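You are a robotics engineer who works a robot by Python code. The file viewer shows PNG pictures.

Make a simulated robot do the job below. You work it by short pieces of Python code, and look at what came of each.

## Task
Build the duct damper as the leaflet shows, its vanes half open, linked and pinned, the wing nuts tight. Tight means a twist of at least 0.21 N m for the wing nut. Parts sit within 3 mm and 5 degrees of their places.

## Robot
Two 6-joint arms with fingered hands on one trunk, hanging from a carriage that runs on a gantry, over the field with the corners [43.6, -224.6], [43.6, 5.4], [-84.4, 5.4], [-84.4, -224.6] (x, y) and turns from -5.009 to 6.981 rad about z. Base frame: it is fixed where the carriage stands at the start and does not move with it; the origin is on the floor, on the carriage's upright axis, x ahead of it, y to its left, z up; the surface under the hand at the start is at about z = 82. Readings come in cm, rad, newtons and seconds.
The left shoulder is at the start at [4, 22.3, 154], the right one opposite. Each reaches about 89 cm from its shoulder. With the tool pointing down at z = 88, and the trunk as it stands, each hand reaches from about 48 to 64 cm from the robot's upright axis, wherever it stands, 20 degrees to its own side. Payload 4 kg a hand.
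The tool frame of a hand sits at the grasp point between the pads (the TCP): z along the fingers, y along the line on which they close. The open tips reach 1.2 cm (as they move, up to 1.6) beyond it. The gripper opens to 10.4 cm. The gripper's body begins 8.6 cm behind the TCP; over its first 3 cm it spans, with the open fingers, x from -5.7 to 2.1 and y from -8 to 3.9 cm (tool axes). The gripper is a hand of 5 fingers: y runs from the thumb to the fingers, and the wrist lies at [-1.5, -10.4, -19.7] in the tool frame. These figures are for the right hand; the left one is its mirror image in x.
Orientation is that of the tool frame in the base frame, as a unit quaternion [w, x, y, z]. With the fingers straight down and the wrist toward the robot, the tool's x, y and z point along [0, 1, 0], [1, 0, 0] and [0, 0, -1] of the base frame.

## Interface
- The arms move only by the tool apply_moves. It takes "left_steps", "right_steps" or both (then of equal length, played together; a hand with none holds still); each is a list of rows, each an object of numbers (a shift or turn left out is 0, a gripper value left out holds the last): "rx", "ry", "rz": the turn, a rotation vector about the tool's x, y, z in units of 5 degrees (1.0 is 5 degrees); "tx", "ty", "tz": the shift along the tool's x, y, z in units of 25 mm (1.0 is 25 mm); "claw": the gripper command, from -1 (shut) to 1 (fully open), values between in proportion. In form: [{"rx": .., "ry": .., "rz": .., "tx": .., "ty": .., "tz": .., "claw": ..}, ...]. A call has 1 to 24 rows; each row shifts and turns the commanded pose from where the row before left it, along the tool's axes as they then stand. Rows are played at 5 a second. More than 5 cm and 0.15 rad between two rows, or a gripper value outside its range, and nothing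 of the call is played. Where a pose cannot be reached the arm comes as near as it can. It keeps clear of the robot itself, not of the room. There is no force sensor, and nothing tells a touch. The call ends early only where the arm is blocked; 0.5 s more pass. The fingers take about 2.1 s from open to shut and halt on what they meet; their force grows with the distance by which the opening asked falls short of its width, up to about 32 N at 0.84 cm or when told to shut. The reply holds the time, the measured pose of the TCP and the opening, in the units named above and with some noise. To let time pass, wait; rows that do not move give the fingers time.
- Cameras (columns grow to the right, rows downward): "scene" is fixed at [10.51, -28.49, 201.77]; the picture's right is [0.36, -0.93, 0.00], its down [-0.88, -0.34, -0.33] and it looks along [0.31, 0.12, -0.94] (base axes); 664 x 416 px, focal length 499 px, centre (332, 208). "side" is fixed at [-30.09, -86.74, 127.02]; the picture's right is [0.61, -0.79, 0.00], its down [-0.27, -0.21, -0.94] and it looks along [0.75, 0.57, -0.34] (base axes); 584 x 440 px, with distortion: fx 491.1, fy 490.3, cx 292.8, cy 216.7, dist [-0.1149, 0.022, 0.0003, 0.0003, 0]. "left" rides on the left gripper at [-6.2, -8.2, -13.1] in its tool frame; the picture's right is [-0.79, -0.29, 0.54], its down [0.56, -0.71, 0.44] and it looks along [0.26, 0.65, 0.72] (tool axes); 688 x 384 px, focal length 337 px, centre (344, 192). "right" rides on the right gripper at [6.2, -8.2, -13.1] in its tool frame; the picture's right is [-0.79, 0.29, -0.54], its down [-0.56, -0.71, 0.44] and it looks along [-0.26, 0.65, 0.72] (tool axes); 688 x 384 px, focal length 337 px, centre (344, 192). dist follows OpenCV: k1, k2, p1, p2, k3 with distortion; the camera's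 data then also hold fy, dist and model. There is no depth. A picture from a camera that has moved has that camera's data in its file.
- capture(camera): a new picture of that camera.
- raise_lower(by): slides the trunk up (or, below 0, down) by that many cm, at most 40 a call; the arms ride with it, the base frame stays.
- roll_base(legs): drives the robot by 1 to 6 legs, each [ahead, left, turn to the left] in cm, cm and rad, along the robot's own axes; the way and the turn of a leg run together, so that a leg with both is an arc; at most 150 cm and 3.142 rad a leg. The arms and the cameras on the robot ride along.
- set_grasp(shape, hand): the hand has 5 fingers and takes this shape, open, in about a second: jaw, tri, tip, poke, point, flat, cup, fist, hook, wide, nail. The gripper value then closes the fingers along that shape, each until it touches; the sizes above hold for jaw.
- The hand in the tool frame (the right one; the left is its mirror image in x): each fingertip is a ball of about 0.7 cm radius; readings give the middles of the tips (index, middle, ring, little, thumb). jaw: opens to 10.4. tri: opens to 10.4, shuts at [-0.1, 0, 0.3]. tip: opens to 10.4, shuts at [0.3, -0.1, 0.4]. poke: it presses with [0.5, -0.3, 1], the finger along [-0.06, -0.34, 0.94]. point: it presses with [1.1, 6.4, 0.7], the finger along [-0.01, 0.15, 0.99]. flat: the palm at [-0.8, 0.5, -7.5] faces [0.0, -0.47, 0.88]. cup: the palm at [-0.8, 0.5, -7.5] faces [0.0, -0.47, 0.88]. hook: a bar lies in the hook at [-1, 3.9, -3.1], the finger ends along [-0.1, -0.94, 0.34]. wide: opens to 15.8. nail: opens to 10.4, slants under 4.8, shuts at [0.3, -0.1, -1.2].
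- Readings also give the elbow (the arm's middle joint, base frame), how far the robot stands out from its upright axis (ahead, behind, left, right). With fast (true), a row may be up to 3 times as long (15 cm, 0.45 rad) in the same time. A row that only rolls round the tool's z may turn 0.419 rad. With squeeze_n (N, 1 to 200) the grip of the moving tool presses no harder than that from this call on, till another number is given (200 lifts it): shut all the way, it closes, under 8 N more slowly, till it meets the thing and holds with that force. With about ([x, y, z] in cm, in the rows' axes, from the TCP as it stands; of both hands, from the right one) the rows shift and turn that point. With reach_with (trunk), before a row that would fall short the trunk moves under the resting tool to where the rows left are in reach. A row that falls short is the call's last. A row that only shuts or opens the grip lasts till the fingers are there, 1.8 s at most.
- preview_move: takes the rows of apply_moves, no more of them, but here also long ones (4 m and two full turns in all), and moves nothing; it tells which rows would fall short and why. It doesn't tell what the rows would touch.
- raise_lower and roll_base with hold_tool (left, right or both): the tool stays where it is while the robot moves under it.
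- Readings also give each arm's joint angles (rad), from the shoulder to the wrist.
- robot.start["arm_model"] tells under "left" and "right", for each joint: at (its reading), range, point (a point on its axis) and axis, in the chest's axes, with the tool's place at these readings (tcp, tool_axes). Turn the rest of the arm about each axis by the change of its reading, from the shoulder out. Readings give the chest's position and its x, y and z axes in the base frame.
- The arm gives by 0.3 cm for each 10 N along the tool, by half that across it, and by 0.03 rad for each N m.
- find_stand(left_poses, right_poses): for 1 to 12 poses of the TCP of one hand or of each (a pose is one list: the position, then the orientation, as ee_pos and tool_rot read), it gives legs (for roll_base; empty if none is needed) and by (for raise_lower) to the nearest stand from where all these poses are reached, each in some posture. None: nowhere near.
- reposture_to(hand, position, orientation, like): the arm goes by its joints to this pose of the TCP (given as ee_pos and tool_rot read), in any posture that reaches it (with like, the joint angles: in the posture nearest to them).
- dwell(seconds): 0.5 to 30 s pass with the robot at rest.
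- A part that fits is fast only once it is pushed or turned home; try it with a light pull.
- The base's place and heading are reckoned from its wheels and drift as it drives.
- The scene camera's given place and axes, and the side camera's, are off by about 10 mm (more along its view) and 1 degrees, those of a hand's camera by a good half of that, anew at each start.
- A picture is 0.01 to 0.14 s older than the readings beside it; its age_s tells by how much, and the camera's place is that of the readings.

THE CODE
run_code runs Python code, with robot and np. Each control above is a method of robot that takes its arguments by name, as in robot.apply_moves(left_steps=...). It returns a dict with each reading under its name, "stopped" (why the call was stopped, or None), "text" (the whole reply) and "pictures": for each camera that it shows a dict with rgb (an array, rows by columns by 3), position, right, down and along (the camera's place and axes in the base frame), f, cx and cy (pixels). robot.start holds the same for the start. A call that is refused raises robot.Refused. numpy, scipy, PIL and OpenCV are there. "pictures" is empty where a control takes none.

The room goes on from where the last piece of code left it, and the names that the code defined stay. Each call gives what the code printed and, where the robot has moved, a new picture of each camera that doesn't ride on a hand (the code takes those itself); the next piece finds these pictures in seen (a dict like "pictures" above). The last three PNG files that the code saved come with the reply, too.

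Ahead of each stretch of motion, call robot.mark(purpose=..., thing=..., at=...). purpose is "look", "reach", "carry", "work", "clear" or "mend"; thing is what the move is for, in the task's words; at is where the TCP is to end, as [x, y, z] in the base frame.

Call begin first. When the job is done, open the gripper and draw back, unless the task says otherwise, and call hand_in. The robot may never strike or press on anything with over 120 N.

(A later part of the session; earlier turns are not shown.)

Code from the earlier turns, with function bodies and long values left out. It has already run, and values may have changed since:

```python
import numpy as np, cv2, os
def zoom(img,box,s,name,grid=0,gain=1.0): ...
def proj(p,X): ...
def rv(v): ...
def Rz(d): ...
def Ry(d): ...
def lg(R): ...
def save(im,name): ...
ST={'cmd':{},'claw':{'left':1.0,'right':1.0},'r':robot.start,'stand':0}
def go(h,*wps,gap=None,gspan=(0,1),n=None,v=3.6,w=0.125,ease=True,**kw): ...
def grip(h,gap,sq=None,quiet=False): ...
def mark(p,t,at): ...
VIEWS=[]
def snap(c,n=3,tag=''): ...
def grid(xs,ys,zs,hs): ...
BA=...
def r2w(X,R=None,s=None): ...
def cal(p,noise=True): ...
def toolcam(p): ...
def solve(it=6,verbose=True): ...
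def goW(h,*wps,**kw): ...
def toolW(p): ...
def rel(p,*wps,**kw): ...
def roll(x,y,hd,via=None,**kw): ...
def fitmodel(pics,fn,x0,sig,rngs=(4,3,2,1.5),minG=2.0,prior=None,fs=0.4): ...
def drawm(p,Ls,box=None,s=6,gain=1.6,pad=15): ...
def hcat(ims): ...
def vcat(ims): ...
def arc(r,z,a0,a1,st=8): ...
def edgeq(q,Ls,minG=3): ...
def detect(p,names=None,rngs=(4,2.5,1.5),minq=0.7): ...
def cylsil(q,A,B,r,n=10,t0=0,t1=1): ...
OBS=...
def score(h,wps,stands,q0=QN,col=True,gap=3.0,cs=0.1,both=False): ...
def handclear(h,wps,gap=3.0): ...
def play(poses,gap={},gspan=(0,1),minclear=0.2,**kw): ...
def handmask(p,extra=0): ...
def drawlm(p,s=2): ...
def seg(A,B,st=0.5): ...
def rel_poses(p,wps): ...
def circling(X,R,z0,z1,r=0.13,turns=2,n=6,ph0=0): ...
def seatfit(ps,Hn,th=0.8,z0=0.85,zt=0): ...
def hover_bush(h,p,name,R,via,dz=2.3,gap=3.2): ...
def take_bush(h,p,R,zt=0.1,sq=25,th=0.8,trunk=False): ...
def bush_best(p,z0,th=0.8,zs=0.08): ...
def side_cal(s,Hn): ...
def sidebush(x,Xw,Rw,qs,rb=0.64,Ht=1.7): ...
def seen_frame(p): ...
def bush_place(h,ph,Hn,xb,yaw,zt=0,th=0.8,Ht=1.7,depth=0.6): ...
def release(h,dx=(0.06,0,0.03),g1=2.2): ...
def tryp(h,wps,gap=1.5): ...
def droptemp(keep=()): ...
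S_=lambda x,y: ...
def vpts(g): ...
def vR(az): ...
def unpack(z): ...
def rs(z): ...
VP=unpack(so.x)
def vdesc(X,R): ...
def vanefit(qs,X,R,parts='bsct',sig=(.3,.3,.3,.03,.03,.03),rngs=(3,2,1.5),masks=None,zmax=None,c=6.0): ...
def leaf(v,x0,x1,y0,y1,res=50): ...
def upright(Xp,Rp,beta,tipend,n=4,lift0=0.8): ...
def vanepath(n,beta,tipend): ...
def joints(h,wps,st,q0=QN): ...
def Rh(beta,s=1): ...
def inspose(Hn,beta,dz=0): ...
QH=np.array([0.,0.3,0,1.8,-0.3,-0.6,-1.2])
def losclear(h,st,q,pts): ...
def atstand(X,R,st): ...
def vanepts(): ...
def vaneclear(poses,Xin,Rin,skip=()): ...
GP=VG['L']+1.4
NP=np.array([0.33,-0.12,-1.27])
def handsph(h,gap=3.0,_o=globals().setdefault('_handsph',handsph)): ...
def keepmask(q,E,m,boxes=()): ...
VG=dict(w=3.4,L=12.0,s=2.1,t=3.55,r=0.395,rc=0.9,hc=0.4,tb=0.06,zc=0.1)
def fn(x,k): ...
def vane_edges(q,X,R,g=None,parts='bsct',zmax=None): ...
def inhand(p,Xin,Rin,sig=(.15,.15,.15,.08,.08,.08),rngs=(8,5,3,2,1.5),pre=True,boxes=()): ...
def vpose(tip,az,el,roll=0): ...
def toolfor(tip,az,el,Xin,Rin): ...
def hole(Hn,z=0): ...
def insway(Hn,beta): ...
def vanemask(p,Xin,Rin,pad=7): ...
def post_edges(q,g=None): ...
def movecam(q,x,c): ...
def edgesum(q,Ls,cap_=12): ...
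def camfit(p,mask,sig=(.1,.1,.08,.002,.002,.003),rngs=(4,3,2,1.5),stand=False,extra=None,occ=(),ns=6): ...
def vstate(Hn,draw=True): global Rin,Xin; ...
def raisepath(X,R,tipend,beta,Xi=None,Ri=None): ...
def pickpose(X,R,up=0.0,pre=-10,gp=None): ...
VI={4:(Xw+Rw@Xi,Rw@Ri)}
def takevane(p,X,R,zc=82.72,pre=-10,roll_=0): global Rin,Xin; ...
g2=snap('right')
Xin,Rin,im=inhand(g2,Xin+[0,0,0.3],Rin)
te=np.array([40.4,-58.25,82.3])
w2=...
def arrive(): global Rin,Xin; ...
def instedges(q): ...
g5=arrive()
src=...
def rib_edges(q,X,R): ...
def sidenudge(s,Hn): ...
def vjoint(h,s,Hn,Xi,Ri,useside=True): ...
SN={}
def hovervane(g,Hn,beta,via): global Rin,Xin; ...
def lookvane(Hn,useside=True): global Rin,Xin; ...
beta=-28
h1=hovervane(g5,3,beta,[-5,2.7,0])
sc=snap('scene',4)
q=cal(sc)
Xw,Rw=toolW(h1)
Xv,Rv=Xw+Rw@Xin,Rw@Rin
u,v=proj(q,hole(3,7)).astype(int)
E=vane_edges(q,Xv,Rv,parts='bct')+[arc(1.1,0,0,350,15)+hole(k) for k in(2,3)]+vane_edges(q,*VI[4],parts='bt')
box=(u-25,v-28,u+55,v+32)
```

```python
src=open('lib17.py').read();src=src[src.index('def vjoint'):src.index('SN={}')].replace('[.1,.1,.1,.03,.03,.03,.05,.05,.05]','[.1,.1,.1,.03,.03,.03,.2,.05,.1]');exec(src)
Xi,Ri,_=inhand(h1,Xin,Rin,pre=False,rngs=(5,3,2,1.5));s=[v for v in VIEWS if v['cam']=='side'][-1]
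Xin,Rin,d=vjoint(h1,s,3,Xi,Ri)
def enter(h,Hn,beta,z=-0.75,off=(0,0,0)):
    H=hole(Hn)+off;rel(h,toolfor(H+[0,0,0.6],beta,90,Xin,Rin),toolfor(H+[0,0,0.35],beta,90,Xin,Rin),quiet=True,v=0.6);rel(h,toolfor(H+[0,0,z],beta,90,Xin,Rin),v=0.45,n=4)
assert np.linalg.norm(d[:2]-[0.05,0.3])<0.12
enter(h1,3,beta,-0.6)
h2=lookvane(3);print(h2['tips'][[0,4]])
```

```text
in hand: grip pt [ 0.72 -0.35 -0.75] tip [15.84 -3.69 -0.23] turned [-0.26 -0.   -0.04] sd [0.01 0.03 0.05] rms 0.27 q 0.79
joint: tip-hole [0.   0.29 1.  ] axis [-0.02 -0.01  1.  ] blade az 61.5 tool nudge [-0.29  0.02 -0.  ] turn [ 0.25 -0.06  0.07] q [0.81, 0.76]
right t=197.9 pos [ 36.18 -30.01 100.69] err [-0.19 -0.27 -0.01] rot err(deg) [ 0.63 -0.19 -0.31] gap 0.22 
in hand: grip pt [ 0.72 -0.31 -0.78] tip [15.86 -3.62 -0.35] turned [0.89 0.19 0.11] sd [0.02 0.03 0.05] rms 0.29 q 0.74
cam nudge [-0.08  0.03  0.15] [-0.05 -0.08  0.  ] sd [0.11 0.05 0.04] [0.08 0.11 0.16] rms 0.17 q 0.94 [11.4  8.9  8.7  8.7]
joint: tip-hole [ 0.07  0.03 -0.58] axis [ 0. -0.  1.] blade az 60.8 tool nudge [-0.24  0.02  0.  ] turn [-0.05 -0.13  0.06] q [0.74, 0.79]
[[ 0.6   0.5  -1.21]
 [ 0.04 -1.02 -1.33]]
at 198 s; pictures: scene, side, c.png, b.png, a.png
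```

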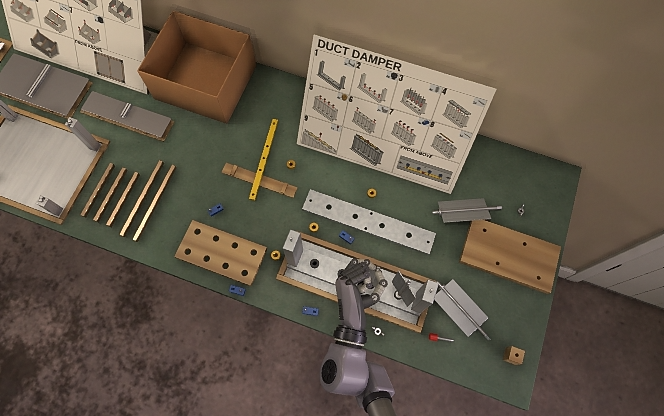

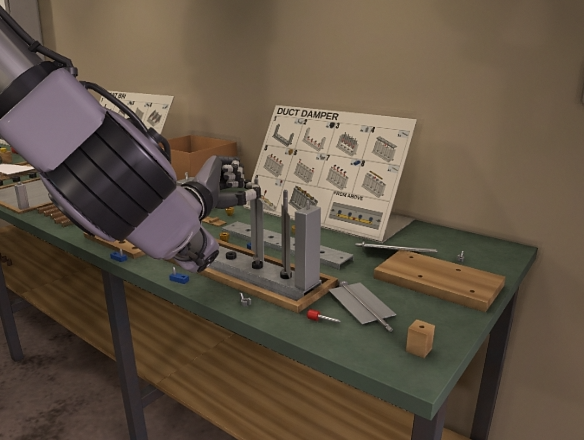

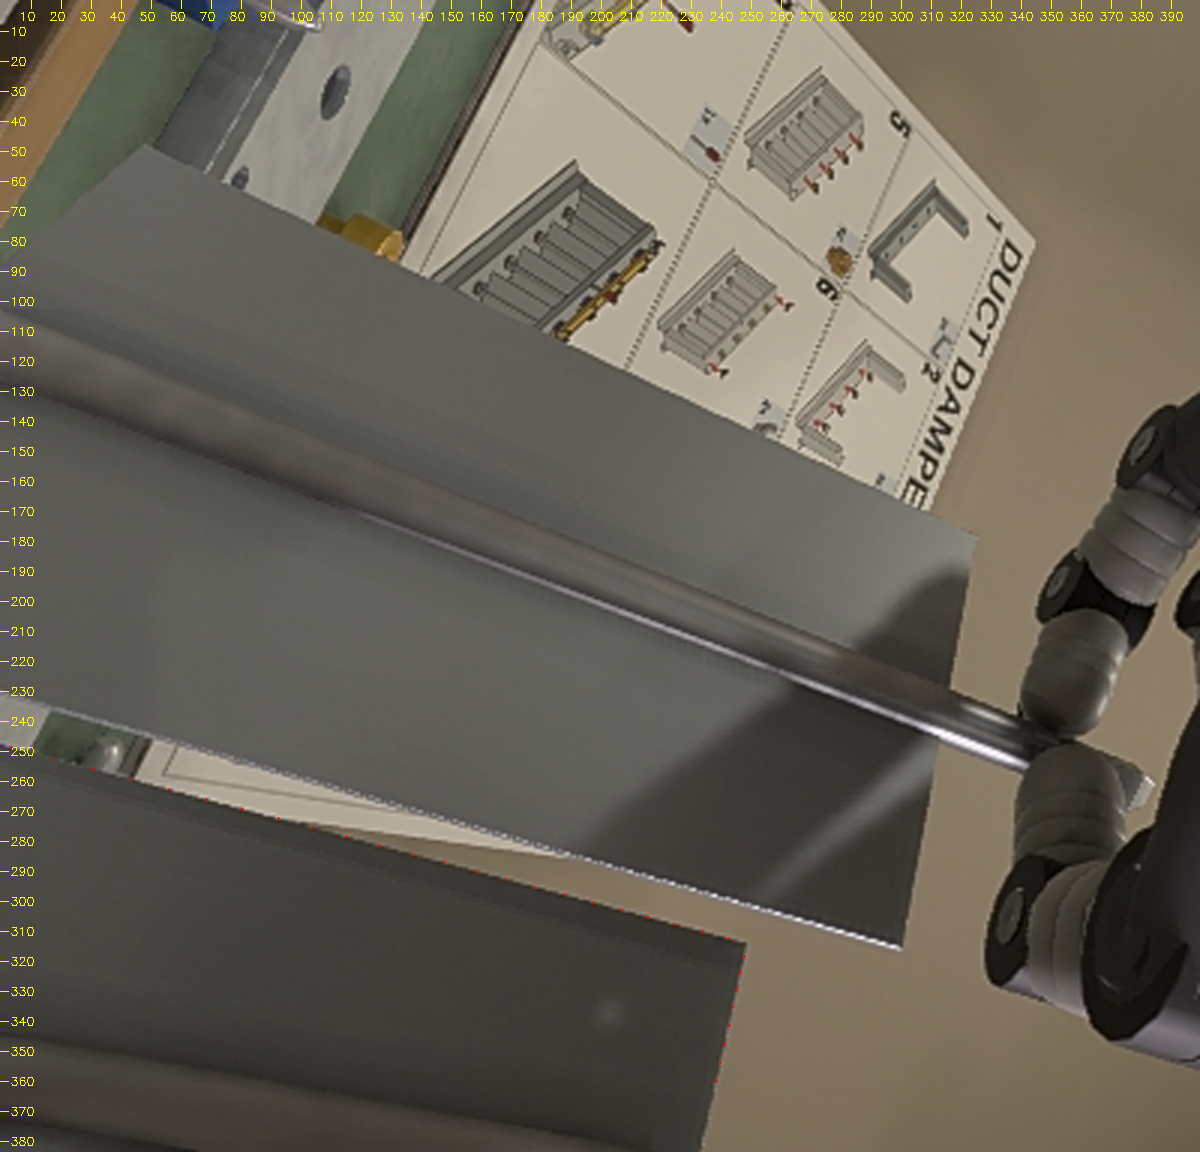

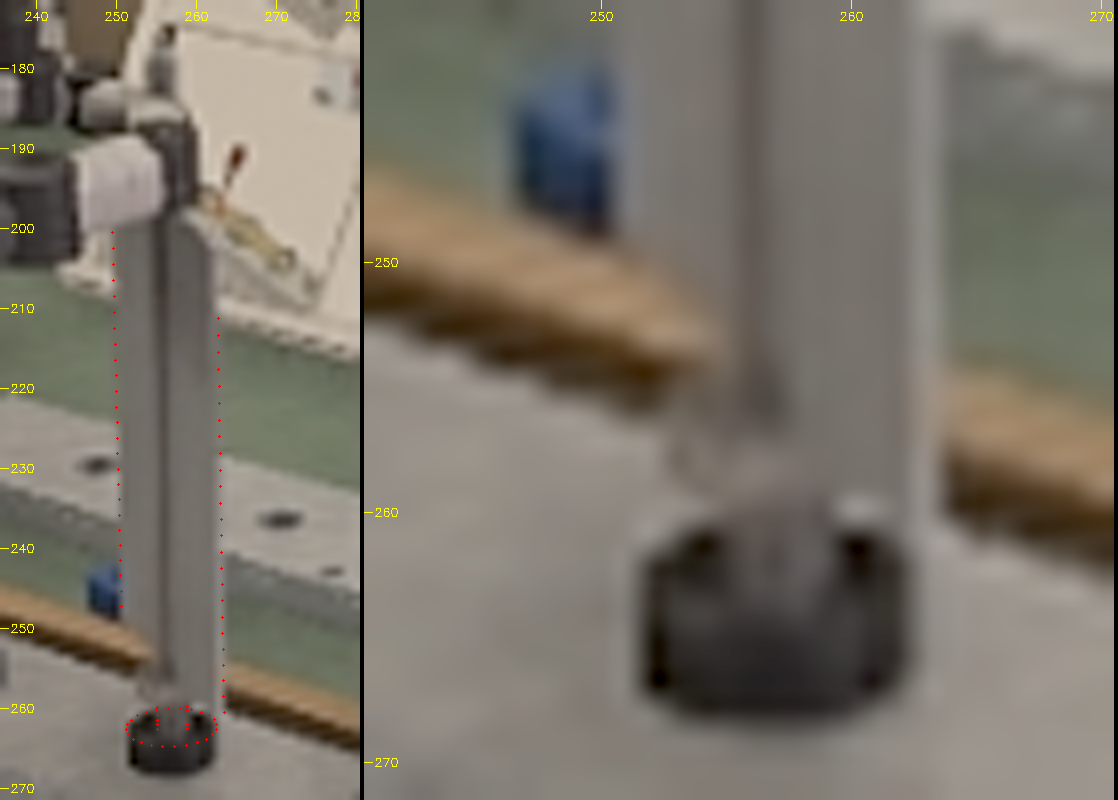

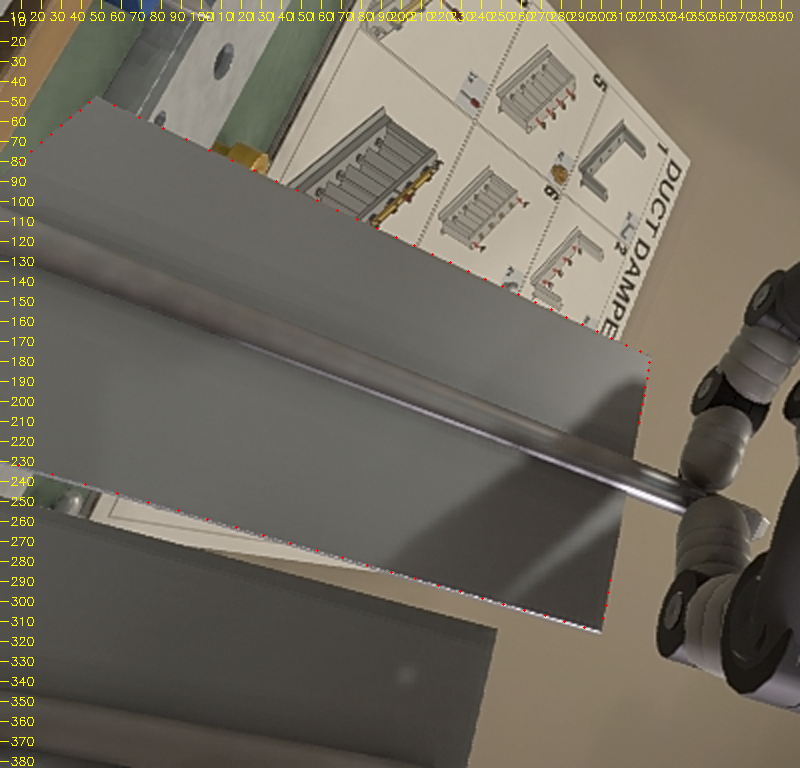

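```python
def seatvane(Hn,dz):
    X,R=ST['cmd']['right'];go('right',X+[0,0,-dz],v=0.4,n=4,quiet=True,minclear=-1)
    mark('clear','vane',X-R[:,2]*4);grip('right',2.0,quiet=True)
    X,R=ST['cmd']['right'];go('right',X-R[:,2]*4+[0,0,1.5],v=2.0,minclear=-1)
    h=snap('right',2);Xi,Ri,im=inhand(h,Xin+R.T@(R[:,2]*4-[0,0,1.5]),Rin);camfit(h,handmask(h)|vanemask(h,Xi,Ri),sig=(.12,.12,.08,.002,.002,.003),ns=3,extra=instedges,occ=[np.array(OBS['V%d'%k])+[1,-1,1,-1,0,-1] for k in VI]);Xw,Rw=toolW(h);Xv,Rv=Xw+Rw@Xi,Rw@Ri
    az=np.degrees(np.arctan2(Rv[1,0],Rv[0,0]));print(Xv-hole(Hn),Rv[:,2],az);save(im,'b.png');VI[Hn]=(hole(Hn,0.5),Rz(az));H=hole(Hn);e=np.abs(Rv[:2,0])*3.41+0.15
    OBS['V%d'%Hn]=(H[0]-e[0],H[0]+e[0],H[1]-e[1],H[1]+e[1],85,97.8);OBS['S%d'%Hn]=(H[0]-.45,H[0]+.45,H[1]-.45,H[1]+.45,97,101.4)
seatvane(3,0.98)
for pre in(-10,0,10):
    for ro in(0,-8,8):
        Xp,Rp=pickpose(*VP['v4'],0,pre);c=Xp+Rp@NP;c[2]=82.72;Rp=Rp@Ry(ro);print(pre,ro,Rp[2,0].round(2),handclear('right',[(c-Rp@NP+[0,0,3],Rp),(c-Rp@NP+[0,0,0.5],Rp)],2.0))
```

```text
right t=202.0 pos [ 32.53 -28.03 101.27] err [-0.29 -0.13 -0.1 ] rot err(deg) [ 0.82 -0.06 -0.45] gap 2.03 
in hand: grip pt [ 2.19 -0.63  3.15] tip [17.32 -3.93  3.81] turned [ 0.27 -0.8  -0.03] sd [0.01 0.04 0.08] rms 0.26 q 0.82
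cam nudge [-0.08 -0.01 -0.07] [0.02 0.06 0.  ] sd [0.1  0.06 0.05] [0.11 0.1  0.15] rms 0.21 q 0.70 [8.4 8.4 8.4]
[0.24 0.01 0.11] [-0.  0.  1.] 60.35373471274885
-10 0 0.03 (-0.41, 2, 26, 'block')
-10 -8 -0.11 (0.13, 2, 26, 'block')
-10 8 0.17 (-0.74, 2, 26, 'block')
0 0 0.03 (-0.25, 2, 26, 'block')
0 -8 -0.11 (0.34, 2, 26, 'block')
0 8 0.17 (-0.59, 2, 26, 'block')
10 0 0.03 (0.34, 2, 28, 'block')
10 -8 -0.11 (0.8, 2, 1, 'table')
10 8 0.17 (-0.09, 2, 28, 'block')
at 202 s; pictures: scene, side, b.png
```

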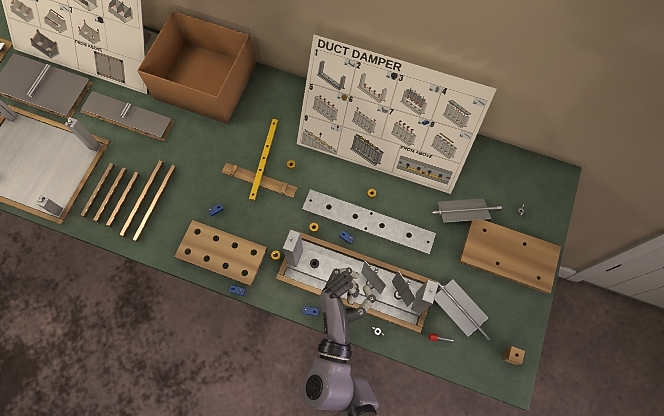

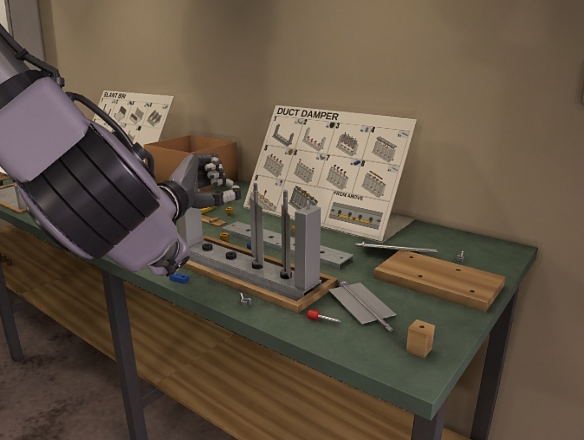

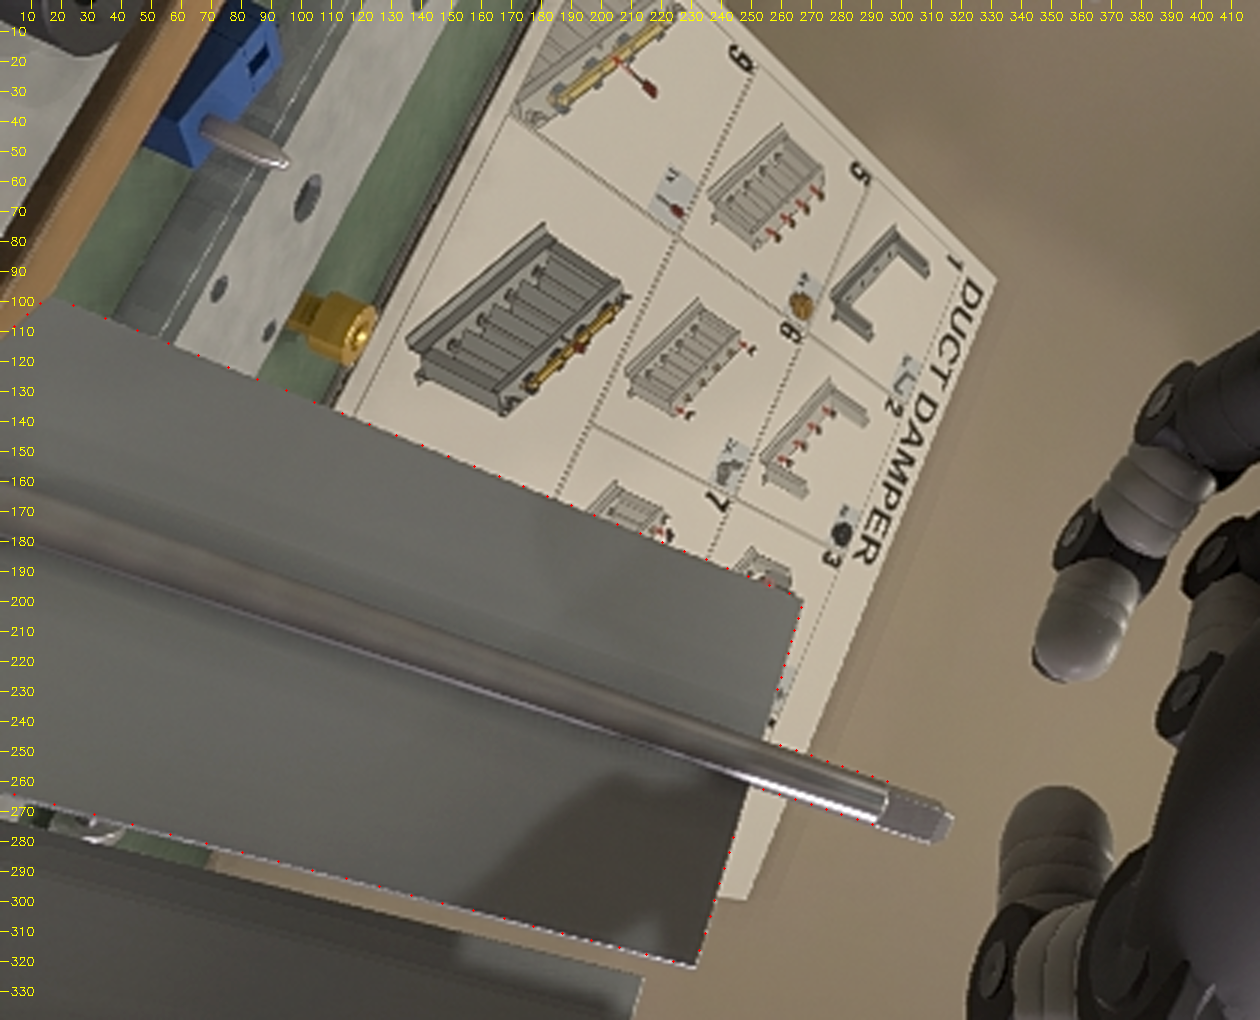

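```python
def leaveto(Xh,Rh_,st,zhigh=104.5,off=(-3,1,0)):
    X,R=ST['cmd']['right'];Xa,Ra=atstand([Xh[0]+off[0],Xh[1]+off[1],zhigh],Rh_,st)
    go('right',(X-R[:,2]*2+[0,0,4.5],R@rv(lg(R.T@Ra)*0.25)),(Xa,Ra),quiet=True);roll(*st);goW('right',(Xh,Rh_))
    p=snap('right');print(detect(p,['B1','B2','B3','B4'],rngs=(5,3,2,1.5)));solve(3,1);print(BA['stand'][ST['stand']]);save(drawlm(p),'a.png');return p
def tilted(X,R,pre,ro,zc):
    Xp,Rp=pickpose(X,R,0,pre);c=Xp+Rp@NP;c[2]=zc;Rp=Rp@Ry(ro);return c-Rp@NP,Rp
Xd,Rdg=tilted(*VP['v4'],10,-8,82.85);st=(-40,-44,50)
v4n=(VP['v4'][0],Rz(10)@VP['v4'][1])
print(score('right',[(Xd+[-3,1,23],Rdg),(Xd,Rdg),tilted(*v4n,-10,0,82.72)]+raisepath(*v4n,[39.5,-55.5,82.4],-35),[(st[0],st[1],140.3,st[2])],np.array([0,.8,0,1.4,0,-1,.5])))
mark('reach','vane',Xd)
p=leaveto(Xd+[0,0,4],Rdg,st)
```

```text
[-1.12]
right max err 3.60 margins [0.56 1.   0.54 1.4  0.44 1.14] min|q5| 0.87 max dq 0.32 end [-0.59  1.5   0.    1.97  0.64 -1.29  1.86]
Traceback (most recent call last):
  File "code138", line 11, in <module>
    p=leaveto(Xd+[0,0,4],Rdg,st)
  File "code138", line 3, in leaveto
    go('right',(X-R[:,2]*2+[0,0,4.5],R@rv(lg(R.T@Ra)*0.25)),(Xa,Ra),quiet=True);roll(*st);goW('right',(Xh,Rh_))
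    ~~^^^^^^^^^^^^^^^^^^^^^^^^^^^^^^^^^^^^^^^^^^^^^^^^^^^^^^^^^^^^^^^^^^^^^^^^^
RuntimeError: not reachable by my model; nothing moved
at 202 s; pictures: none, as the robot has not moved
```

```python
M=score('right',[(Xd+[5,-2,23],Rdg),(Xd,Rdg),tilted(*v4n,-10,0,82.72)]+raisepath(*v4n,[39.5,-55.5,82.4],-35),[(x,y,140.3,50) for x,y in((-40,-44),(-42,-46),(-43,-44))],np.array([0,.8,0,1.4,0,-1,.5]));print(M)
assert M[1]>0.25
st=(-42,-46,50)
p=leaveto(Xd+[0,0,4],Rdg,st,off=(4,-2,0))
```

```text
[0.23 0.44 0.39]
legs [[-23.07, -14.86, -0.0]] chest [-41.89 -45.69 140.3 ] 50.05 [-41.7, -45.72, 0.877] None
left t=207.9 pos [-42.13  15.66 102.69] err [-0.01 -0.28 -0.01] rot err(deg) [ 0.34 -0.05 -0.28] gap 3.36 
right t=207.9 pos [ 38.12 -60.05 104.36] err [-0.23 -0.21 -0.12] rot err(deg) [ 0.51 -0.23 -0.14] gap 2.03 
right t=210.0 pos [ 33.67 -58.19  85.45] err [-0.13  0.05 -0.17] rot err(deg) [ 0.53 -0.07  0.04] gap 2.03 
['B2', 'B3']
n 312 median px 0.08 view rms [0.05 0.04 0.04] [0.04 0.05 0.06]
outliers []
[ 0.09  0.03 -0.  ]
at 210 s; pictures: scene, side, a.png
```

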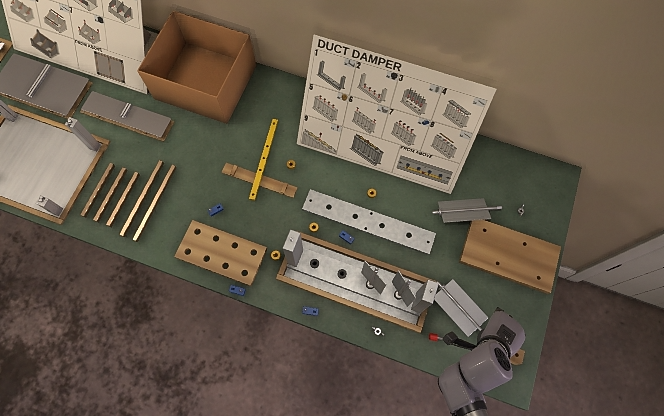

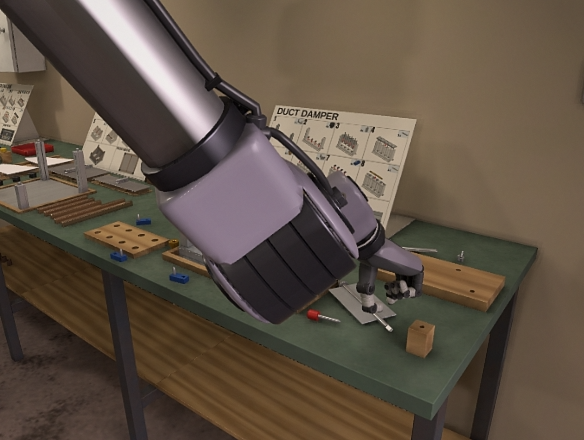

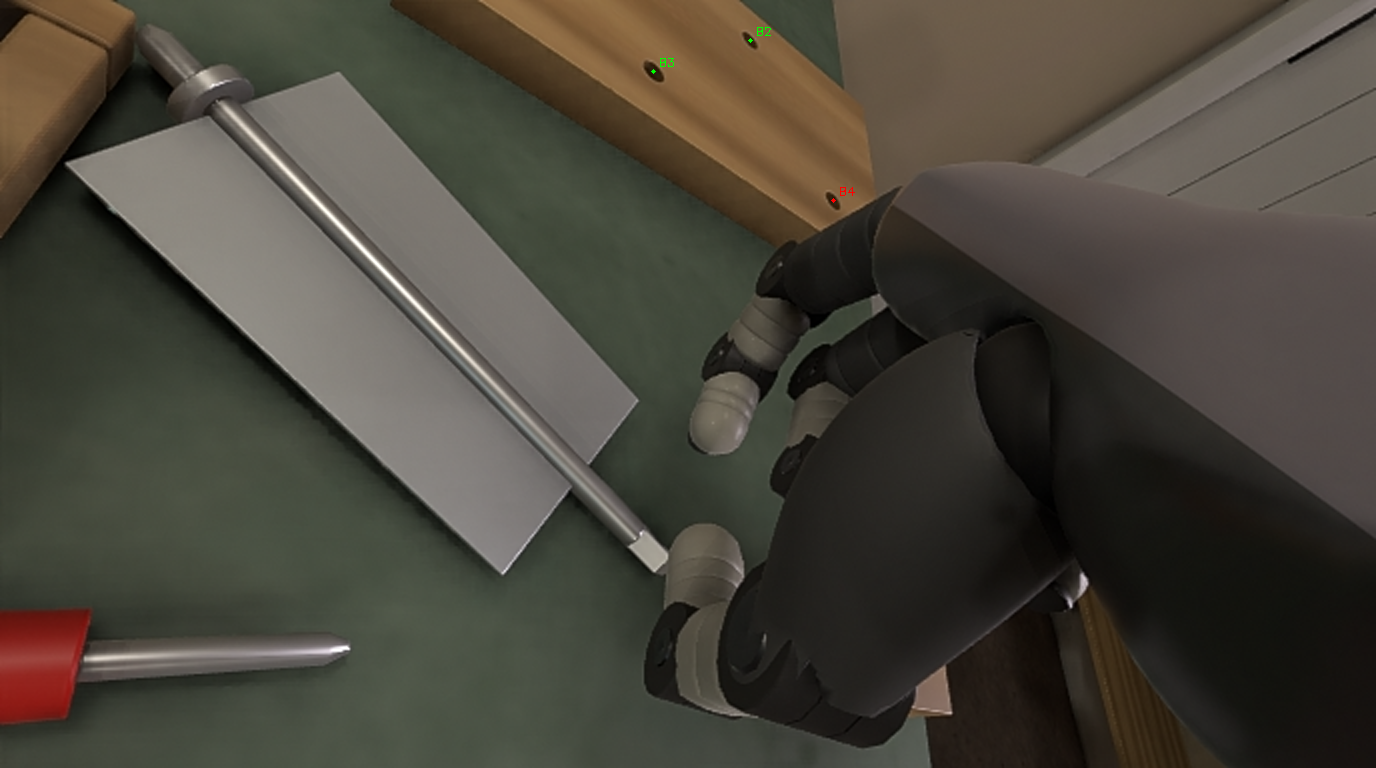

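```python
q=cal(p);VP['v4'],ims=vanefit([q],*VP['v4'],masks=[handmask(p)],rngs=(6,4,3,2,1.5),sig=(.3,.3,.1,.03,.03,.03))
X4,R4=VP['v4'];Xd,Rdg=tilted(X4+R4[:,2]*0.1,R4,8,-9,82.88);v4n=(X4,Rz(10)@R4);Xe,Re=tilted(*v4n,-10,0,82.85);nrm=Rz(90)@(v4n[1][:,2]*[1,1,0])
Xm,Rm=tilted(X4,Rz(7)@R4,0,-5,82.88)
wps=[(Xd+[0,0,1.5],Rdg),(Xd,Rdg),(Xm+nrm*0.55,Rm),(Xe+nrm*0.6,Re),(Xe,Re)];print(handclear('right',wps,2.0))
mark('work','vane',Xe)
rel(p,*wps[:2],v=1.8,quiet=True,minclear=0);rel(p,*wps[2:],v=1.0,w=0.09,minclear=0)
p=snap('right');print(detect(p,['B1','B2','B3','B4']));solve(2,0)
Xw,Rw=toolW(p);Xi,Ri,im=inhand(p,Rw.T@(v4n[0]-Xw),Rw.T@v4n[1],sig=(.3,.3,.1,.08,.08,.08));VP['v4']=(Xw+Rw@Xi,Rw@Ri);print(vdesc(*VP['v4']));save(im,'a.png')
```

```text
az -119.2 el -1.9 roll -0.2 tip [ 41.95 -44.12  82.97] top [ 33.34 -59.52  82.4 ] sd [0.01 0.01 0.01] [0.18 0.16 0.11] rms 0.22 q [0.93]
(0.45, 1, 1, 'table')
right clearance 0.71 row 3 sphere 1 table
right clearance 0.72 row 0 sphere 1 table
right t=213.6 pos [ 36.33 -58.88  81.76] err [-0.21  0.16 -0.09] rot err(deg) [ 0.32 -0.2   0.17] gap 2.04 
['B3', 'B4']
in hand: grip pt [ 0.09 -0.22 -0.66] tip [15.18 -3.44 -2.07] turned [ 7.76  3.4  -2.33] sd [0.04 0.05 0.1 ] rms 0.32 q 0.58
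az -107.2 el -6.7 roll -7.1 tip [ 40.78 -43.94  84.24] top [ 35.6  -60.68  82.19]
at 214 s; pictures: scene, side, a.png
```

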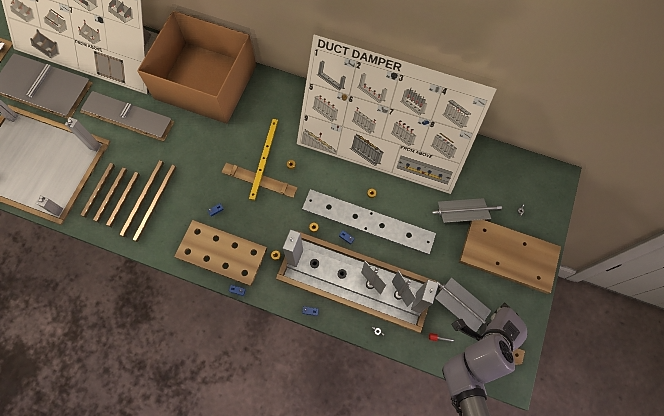

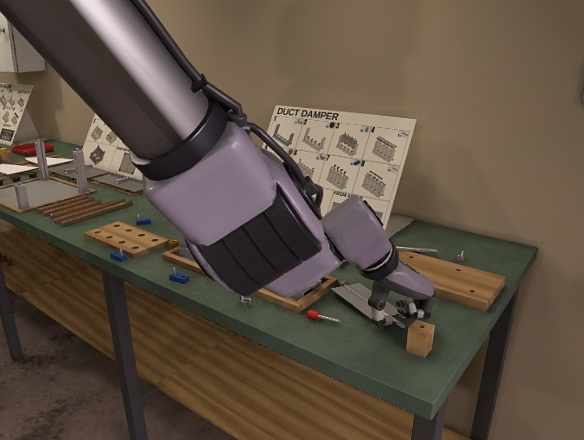

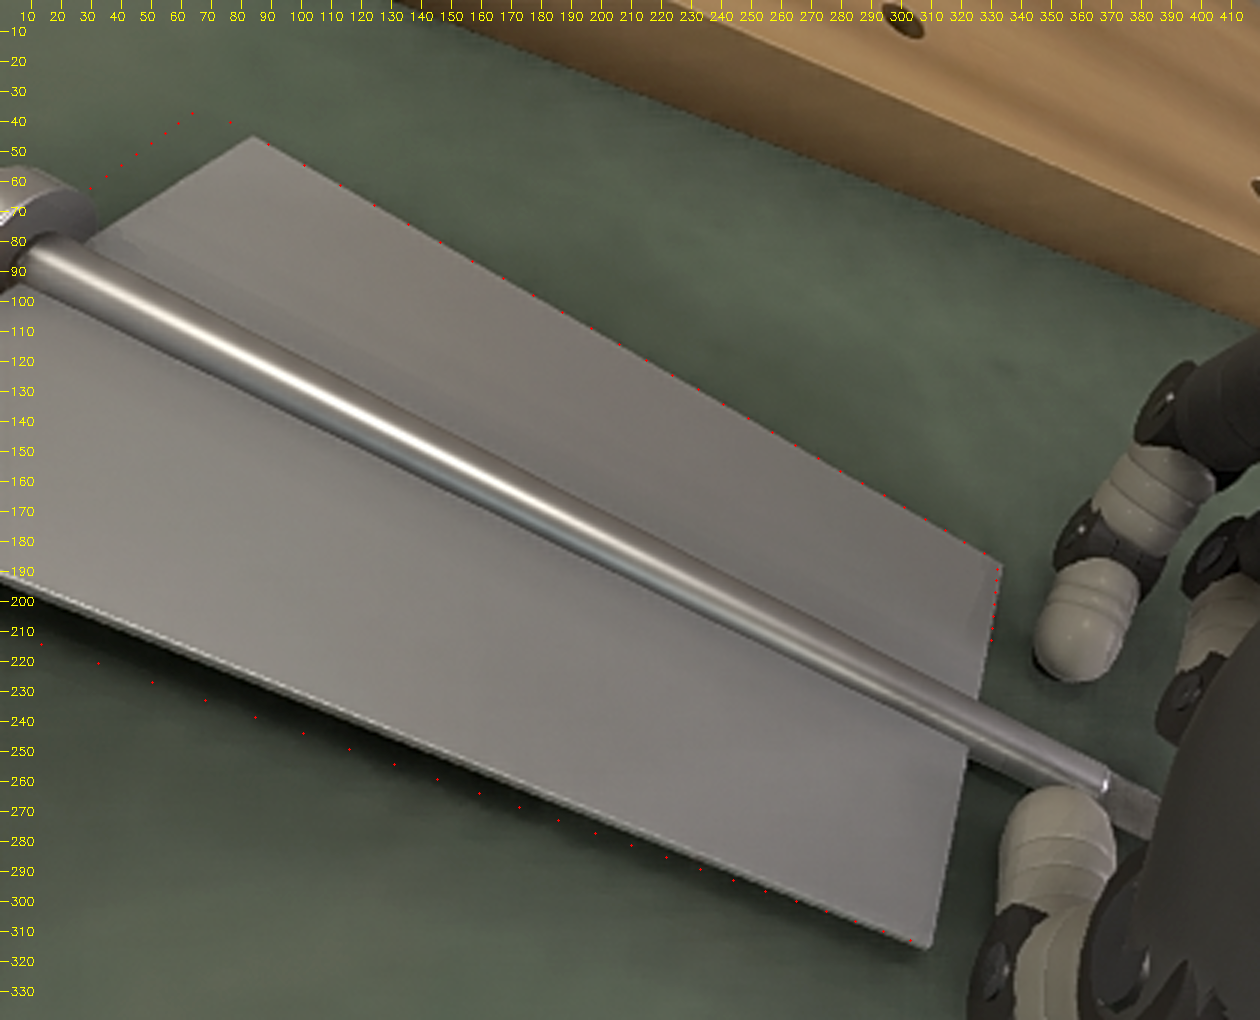

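```python
_inhand=globals().setdefault('_inhand1',inhand)
import io,contextlib
def inhand(p,Xi,Ri,sig=(.15,.15,.15,.08,.08,.08),rngs=(8,5,3,2,1.5),pre=True,ns=6):
    tc=toolcam(p);m=handmask(p);rs=np.random.RandomState(1);res=[];C=Xi+Ri[:,2]*GP
    for i in range(ns+1 if pre else 1):
        z=rs.randn(6)*[.2,.25,.1,.06,.02,.04]*(i>1);R2=rv(z[3:])@Ri;X2=C+z[:3]-R2[:,2]*GP;f=io.StringIO()
        with contextlib.redirect_stdout(f): X,R,im=_inhand(p,X2,R2,sig,rngs,pre=(i==1))
        E=vane_edges(tc,X,R);E=[L[k] for L,k in zip(E,keepmask(tc,E,m)) if k is not None];res.append((edgesum(tc,E,8)+3*edgeq(tc,E,2),X,R,im,f.getvalue()))
    b=max(res,key=lambda r:r[0]);print(b[4].strip(),np.round(sorted(r[0] for r in res)[::-1][:4],1));return b[1:4]
Xi,Ri,im=inhand(p,Rw.T@(v4n[0]-Xw),Rw.T@v4n[1],sig=(.3,.3,.1,.08,.08,.08));VP['v4']=(Xw+Rw@Xi,Rw@Ri);print(vdesc(*VP['v4']));save(im,'a.png')
```

```text
in hand: grip pt [ 0.2  -0.36 -0.73] tip [15.55 -2.52 -0.89] turned [ 6.26 -0.8   1.98] sd [0.02 0.02 0.03] rms 0.18 q 0.95 [10.8 10.8 10.1  8.9]
az -111.2 el -2.1 roll -6.5 tip [ 41.78 -44.04  83.07] top [ 35.39 -60.48  82.44]
at 214 s; pictures: a.png
```

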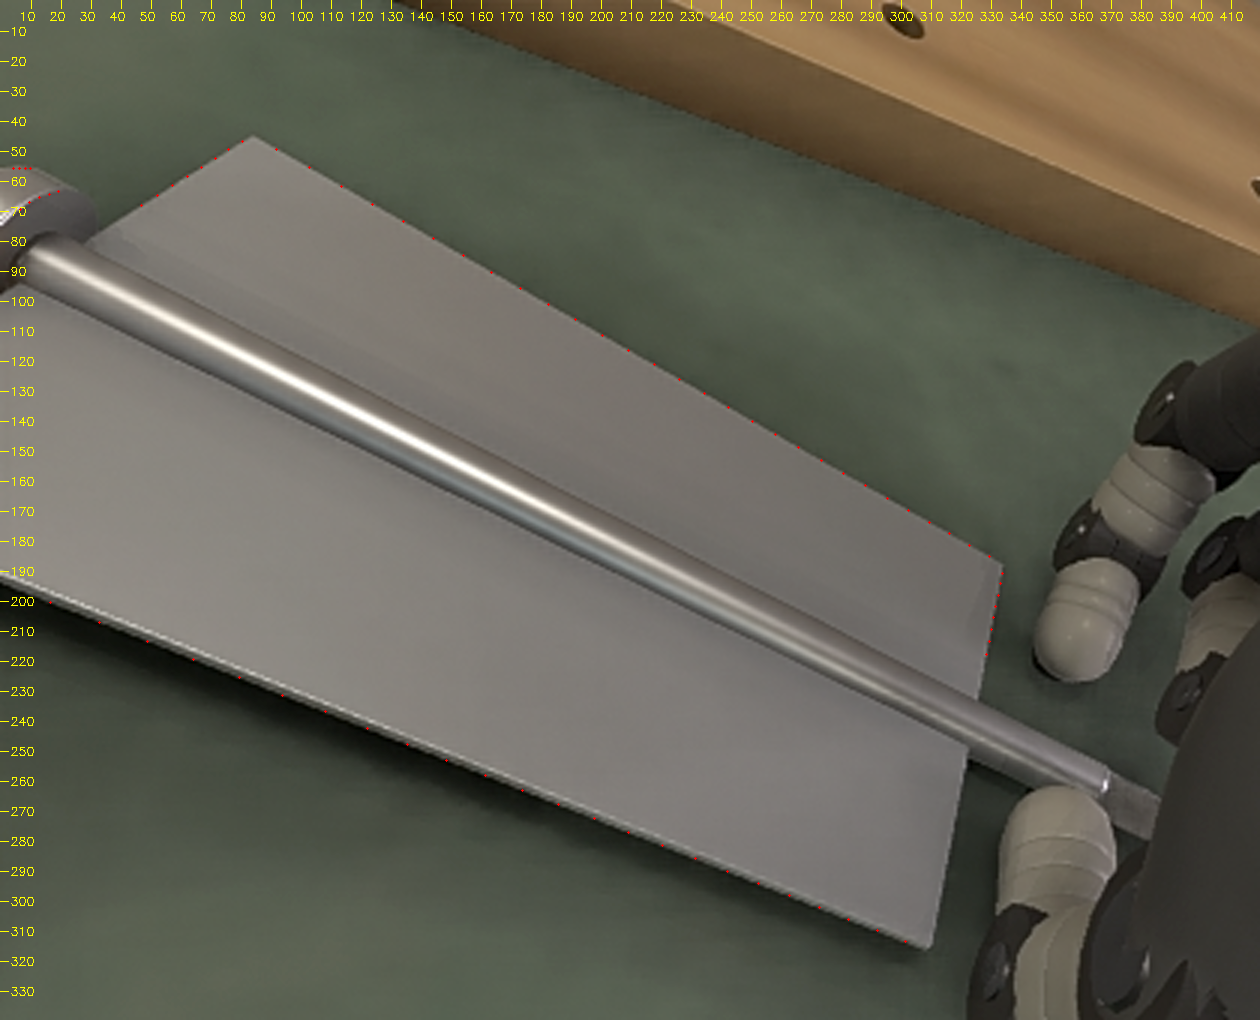

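```python
g=takevane(p,*VP['v4'],pre=-9)
r=play({'right':[ST['cmd']['right']]*2},minclear=-1);print(r['right_fingertips'])
Xw,Rw=toolW(g);Xv,Rv=Xw+Rw@Xin,Rw@Rin;tip0=Xv-Rv[:,2]*VG['s'];te=np.array([39.3,-54.5,82.4])
w1=[toolfor(tip0+[-0.05,-0.2,0],-111,8,Xin,Rin),toolfor([41.2,-46.2,82.8],-109,20,Xin,Rin),toolfor([40.2,-50.5,82.55],-106,31,Xin,Rin),toolfor(te,-103,40,Xin,Rin)]
print(vaneclear([(Xw,Rw)]+w1,Xin,Rin,('table','nest')),vaneclear(w1,Xin,Rin,('table',)),handclear('right',w1,.8))
assert r['right_finger_gap']<0.6 and r['right_finger_gap']>0.1
mark('carry','vane',w1[-1][0]);rel(g,*w1,v=2.4,w=0.09,minclear=-0.5)
g2=snap('right');print(g2['tips'][[0,4]]);Xin,Rin,im=inhand(g2,Xin+[0,0,0.3],Rin);Xw,Rw=toolW(g2);print(vdesc(Xw+Rw@Xin,Rw@Rin));save(im,'a.png')
```

```text
pick [ 36.13 -58.78  81.44] (0.37, 1, 1, 'table')
right clearance 0.43 row 0 sphere 1 table
right t=214.2 pos [ 36.21 -58.99  81.44] err [-0.06  0.02 -0.07] rot err(deg) [ 0.48 -0.35  0.03] gap 2.05 
right t=214.9 pos [ 36.23 -58.98  81.43] err [-0.04  0.03 -0.08] rot err(deg) [ 0.42 -0.25  0.03] gap 1.02 
tips [[0.72, 0.92, -1.18], [-1.0, -0.44, -4.82], [-2.6, -0.78, -5.57], [-4.18, -0.99, -6.21], [0.0, -1.22, -1.31]]
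tool [ 36.29 -58.8   81.44]
in hand: grip pt [ 0.22 -0.2  -1.01] tip [15.53 -2.6  -0.94] turned [-2.74  0.15  1.95] sd [0.02 0.02 0.03] rms 0.15 q 1.00 [11. 11. 11. 11.]
az -111.2 el -1.9 roll -6.4 tip [ 41.8  -44.09  82.98] top [ 35.44 -60.55  82.39]
right clearance 0.43 row 0 sphere 1 table
right t=215.8 pos [ 36.18 -59.    81.39] err [-0.09  0.01 -0.12] rot err(deg) [ 0.42 -0.25  0.03] gap 0.41 
[[0.64, 0.59, -1.21], [-1.02, -0.36, -5.18], [-2.56, -0.66, -6.06], [-4.1, -1.04, -6.6], [0.11, -1.27, -1.38]]
(2.14, 0, 0, 'sill') (0.15, 0, 45, 'nest') (2.1, 3, 33, 'postR')
right clearance 0.83 row 0 sphere 28 block
right t=218.3 pos [ 36.49 -67.13  91.55] err [-0.11  0.   -0.26] rot err(deg) [ 0.23 -0.15 -0.31] gap 0.17 
[[ 0.55  0.48 -1.22]
 [-0.1  -1.15 -1.38]]
in hand: grip pt [ 0.23 -0.27 -0.8 ] tip [15.33 -3.78 -0.9 ] turned [ 1.34  1.19 -5.43] sd [0.02 0.02 0.04] rms 0.20 q 0.96 [10.7 10.6 10.6 10.6]
az -98.1 el 39.3 roll -6.4 tip [ 38.04 -54.48  82.2 ] top [ 36.11 -68.01  93.37]
at 218 s; pictures: scene, side, a.png
```

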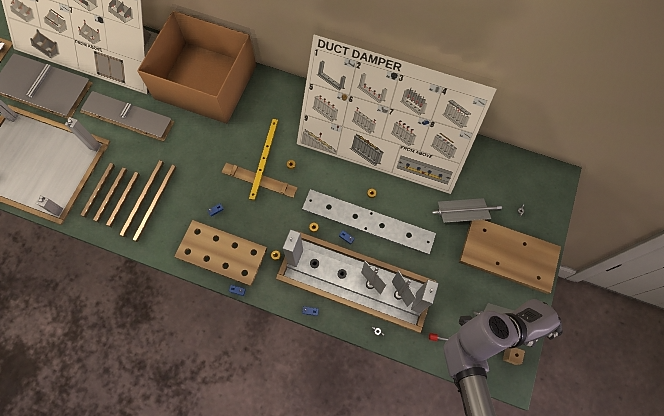

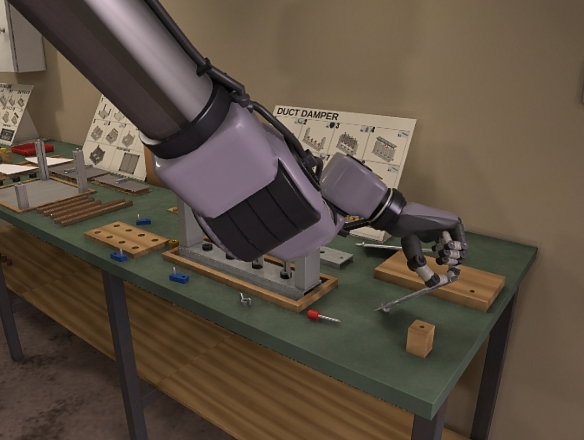

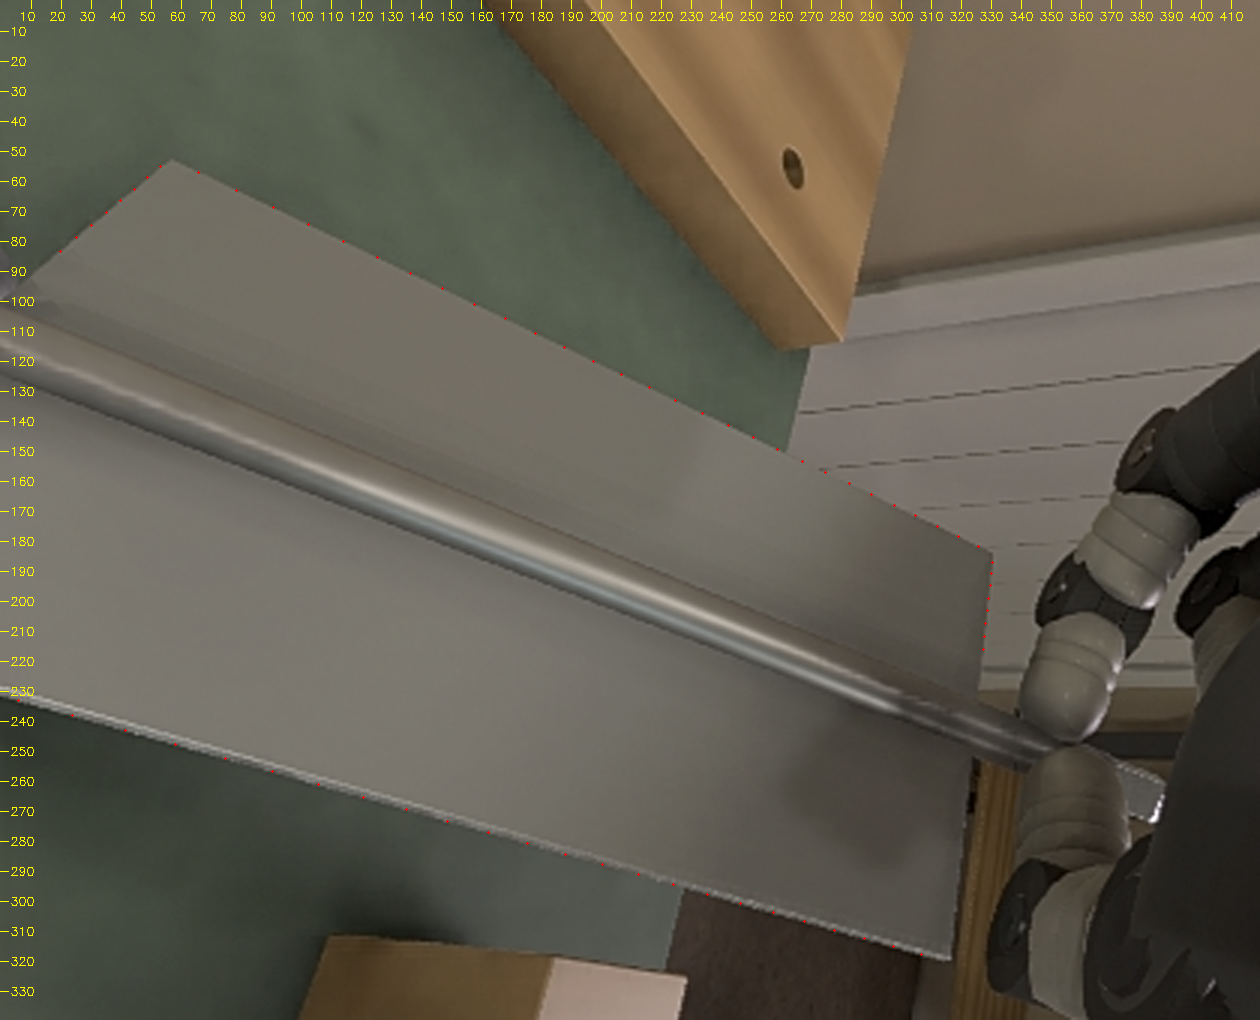

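```python
te=np.array([38.04,-54.5,82.3]);beta=-25
w2=[toolfor(te,-85,53,Xin,Rin),toolfor(te,-64,70,Xin,Rin),toolfor(te+[0,0,0.4],-42,87,Xin,Rin),toolfor([35.5,-54.5,87.5],-35,90,Xin,Rin),toolfor([25,-54,88],-30,90,Xin,Rin)]
print(vaneclear([(Xw,Rw)]+w2,Xin,Rin,('table',)),handclear('right',[(Xw,Rw)]+w2,.8))
wp=insway(2,beta);G=grid(range(-42,-28,2),range(-22,-4,3),(140.3,),(50,55));M=score('right',wp,G,QH)
for j in np.argsort(-M)[:4]: print(G[j],round(M[j],2),losclear('right',G[j],joints('right',wp,G[j],QH)[-1,:7],[hole(2,z) for z in(0,8,14)]))
print(score('right',wp,[(-39,-15,140.3,52)],QH),handclear('right',wp,2))
mark('carry','vane',toolfor(hole(2,0.7),beta,90,Xin,Rin)[0])
rel(g2,*w2,v=2.8,w=0.11)
roll(-39,-15,52)
g5=arrive()
```

```text
(3.28, 0, 6, 'block') (3.51, 14, 21, 'postR')
[-38.  -19.  140.3  55. ] 0.7 4.8923558477467886
[-40.  -19.  140.3  55. ] 0.7 5.252571119690147
[-42.  -16.  140.3  55. ] 0.69 5.0789806515738665
[-40.  -16.  140.3  55. ] 0.69 5.143343287744546
[0.69] (0.92, 9, 9, 'V3')
right t=222.6 pos [ 25.77 -54.27 103.85] err [-0.19 -0.02 -0.19] rot err(deg) [ 0.49 -0.16 -0.34] gap 0.17 
legs [[25.55, 16.91, 0.04]] chest [-38.46 -15.09 140.2 ] 52.1 [-38.61, -14.91, 0.907] None
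left t=225.0 pos [-40.89  46.33 102.66] err [-0.02 -0.21  0.06] rot err(deg) [ 0.22 -0.07 -0.15] gap 3.36 
right t=225.0 pos [ 29.38 -21.22 103.91] err [-0.29 -0.05 -0.03] rot err(deg) [ 0.49 -0.2  -0.45] gap 0.23 
in hand: grip pt [ 0.31 -0.29 -0.79] tip [15.46 -3.53 -0.23] turned [-3.58 -1.72  1.  ] sd [0.02 0.02 0.04] rms 0.17 q 0.94 [10.4  9.6  9.6  8.2]
cam nudge [ 0.22  0.15 -0.12] [ 0.05  0.04 -0.08] sd [0.02 0.09 0.04] [0.08 0.1  0.21] rms 0.32 q 0.72 [10.7 10.7 10.7 10.7 10.7]
stand [0.21 0.18] -0.2097497940208702
az 178.4 el 87.3 roll 1.3 tip [ 29.64 -20.88  87.91] top [ 28.8  -20.86 105.54]
at 225 s; pictures: scene, side, a.png
```

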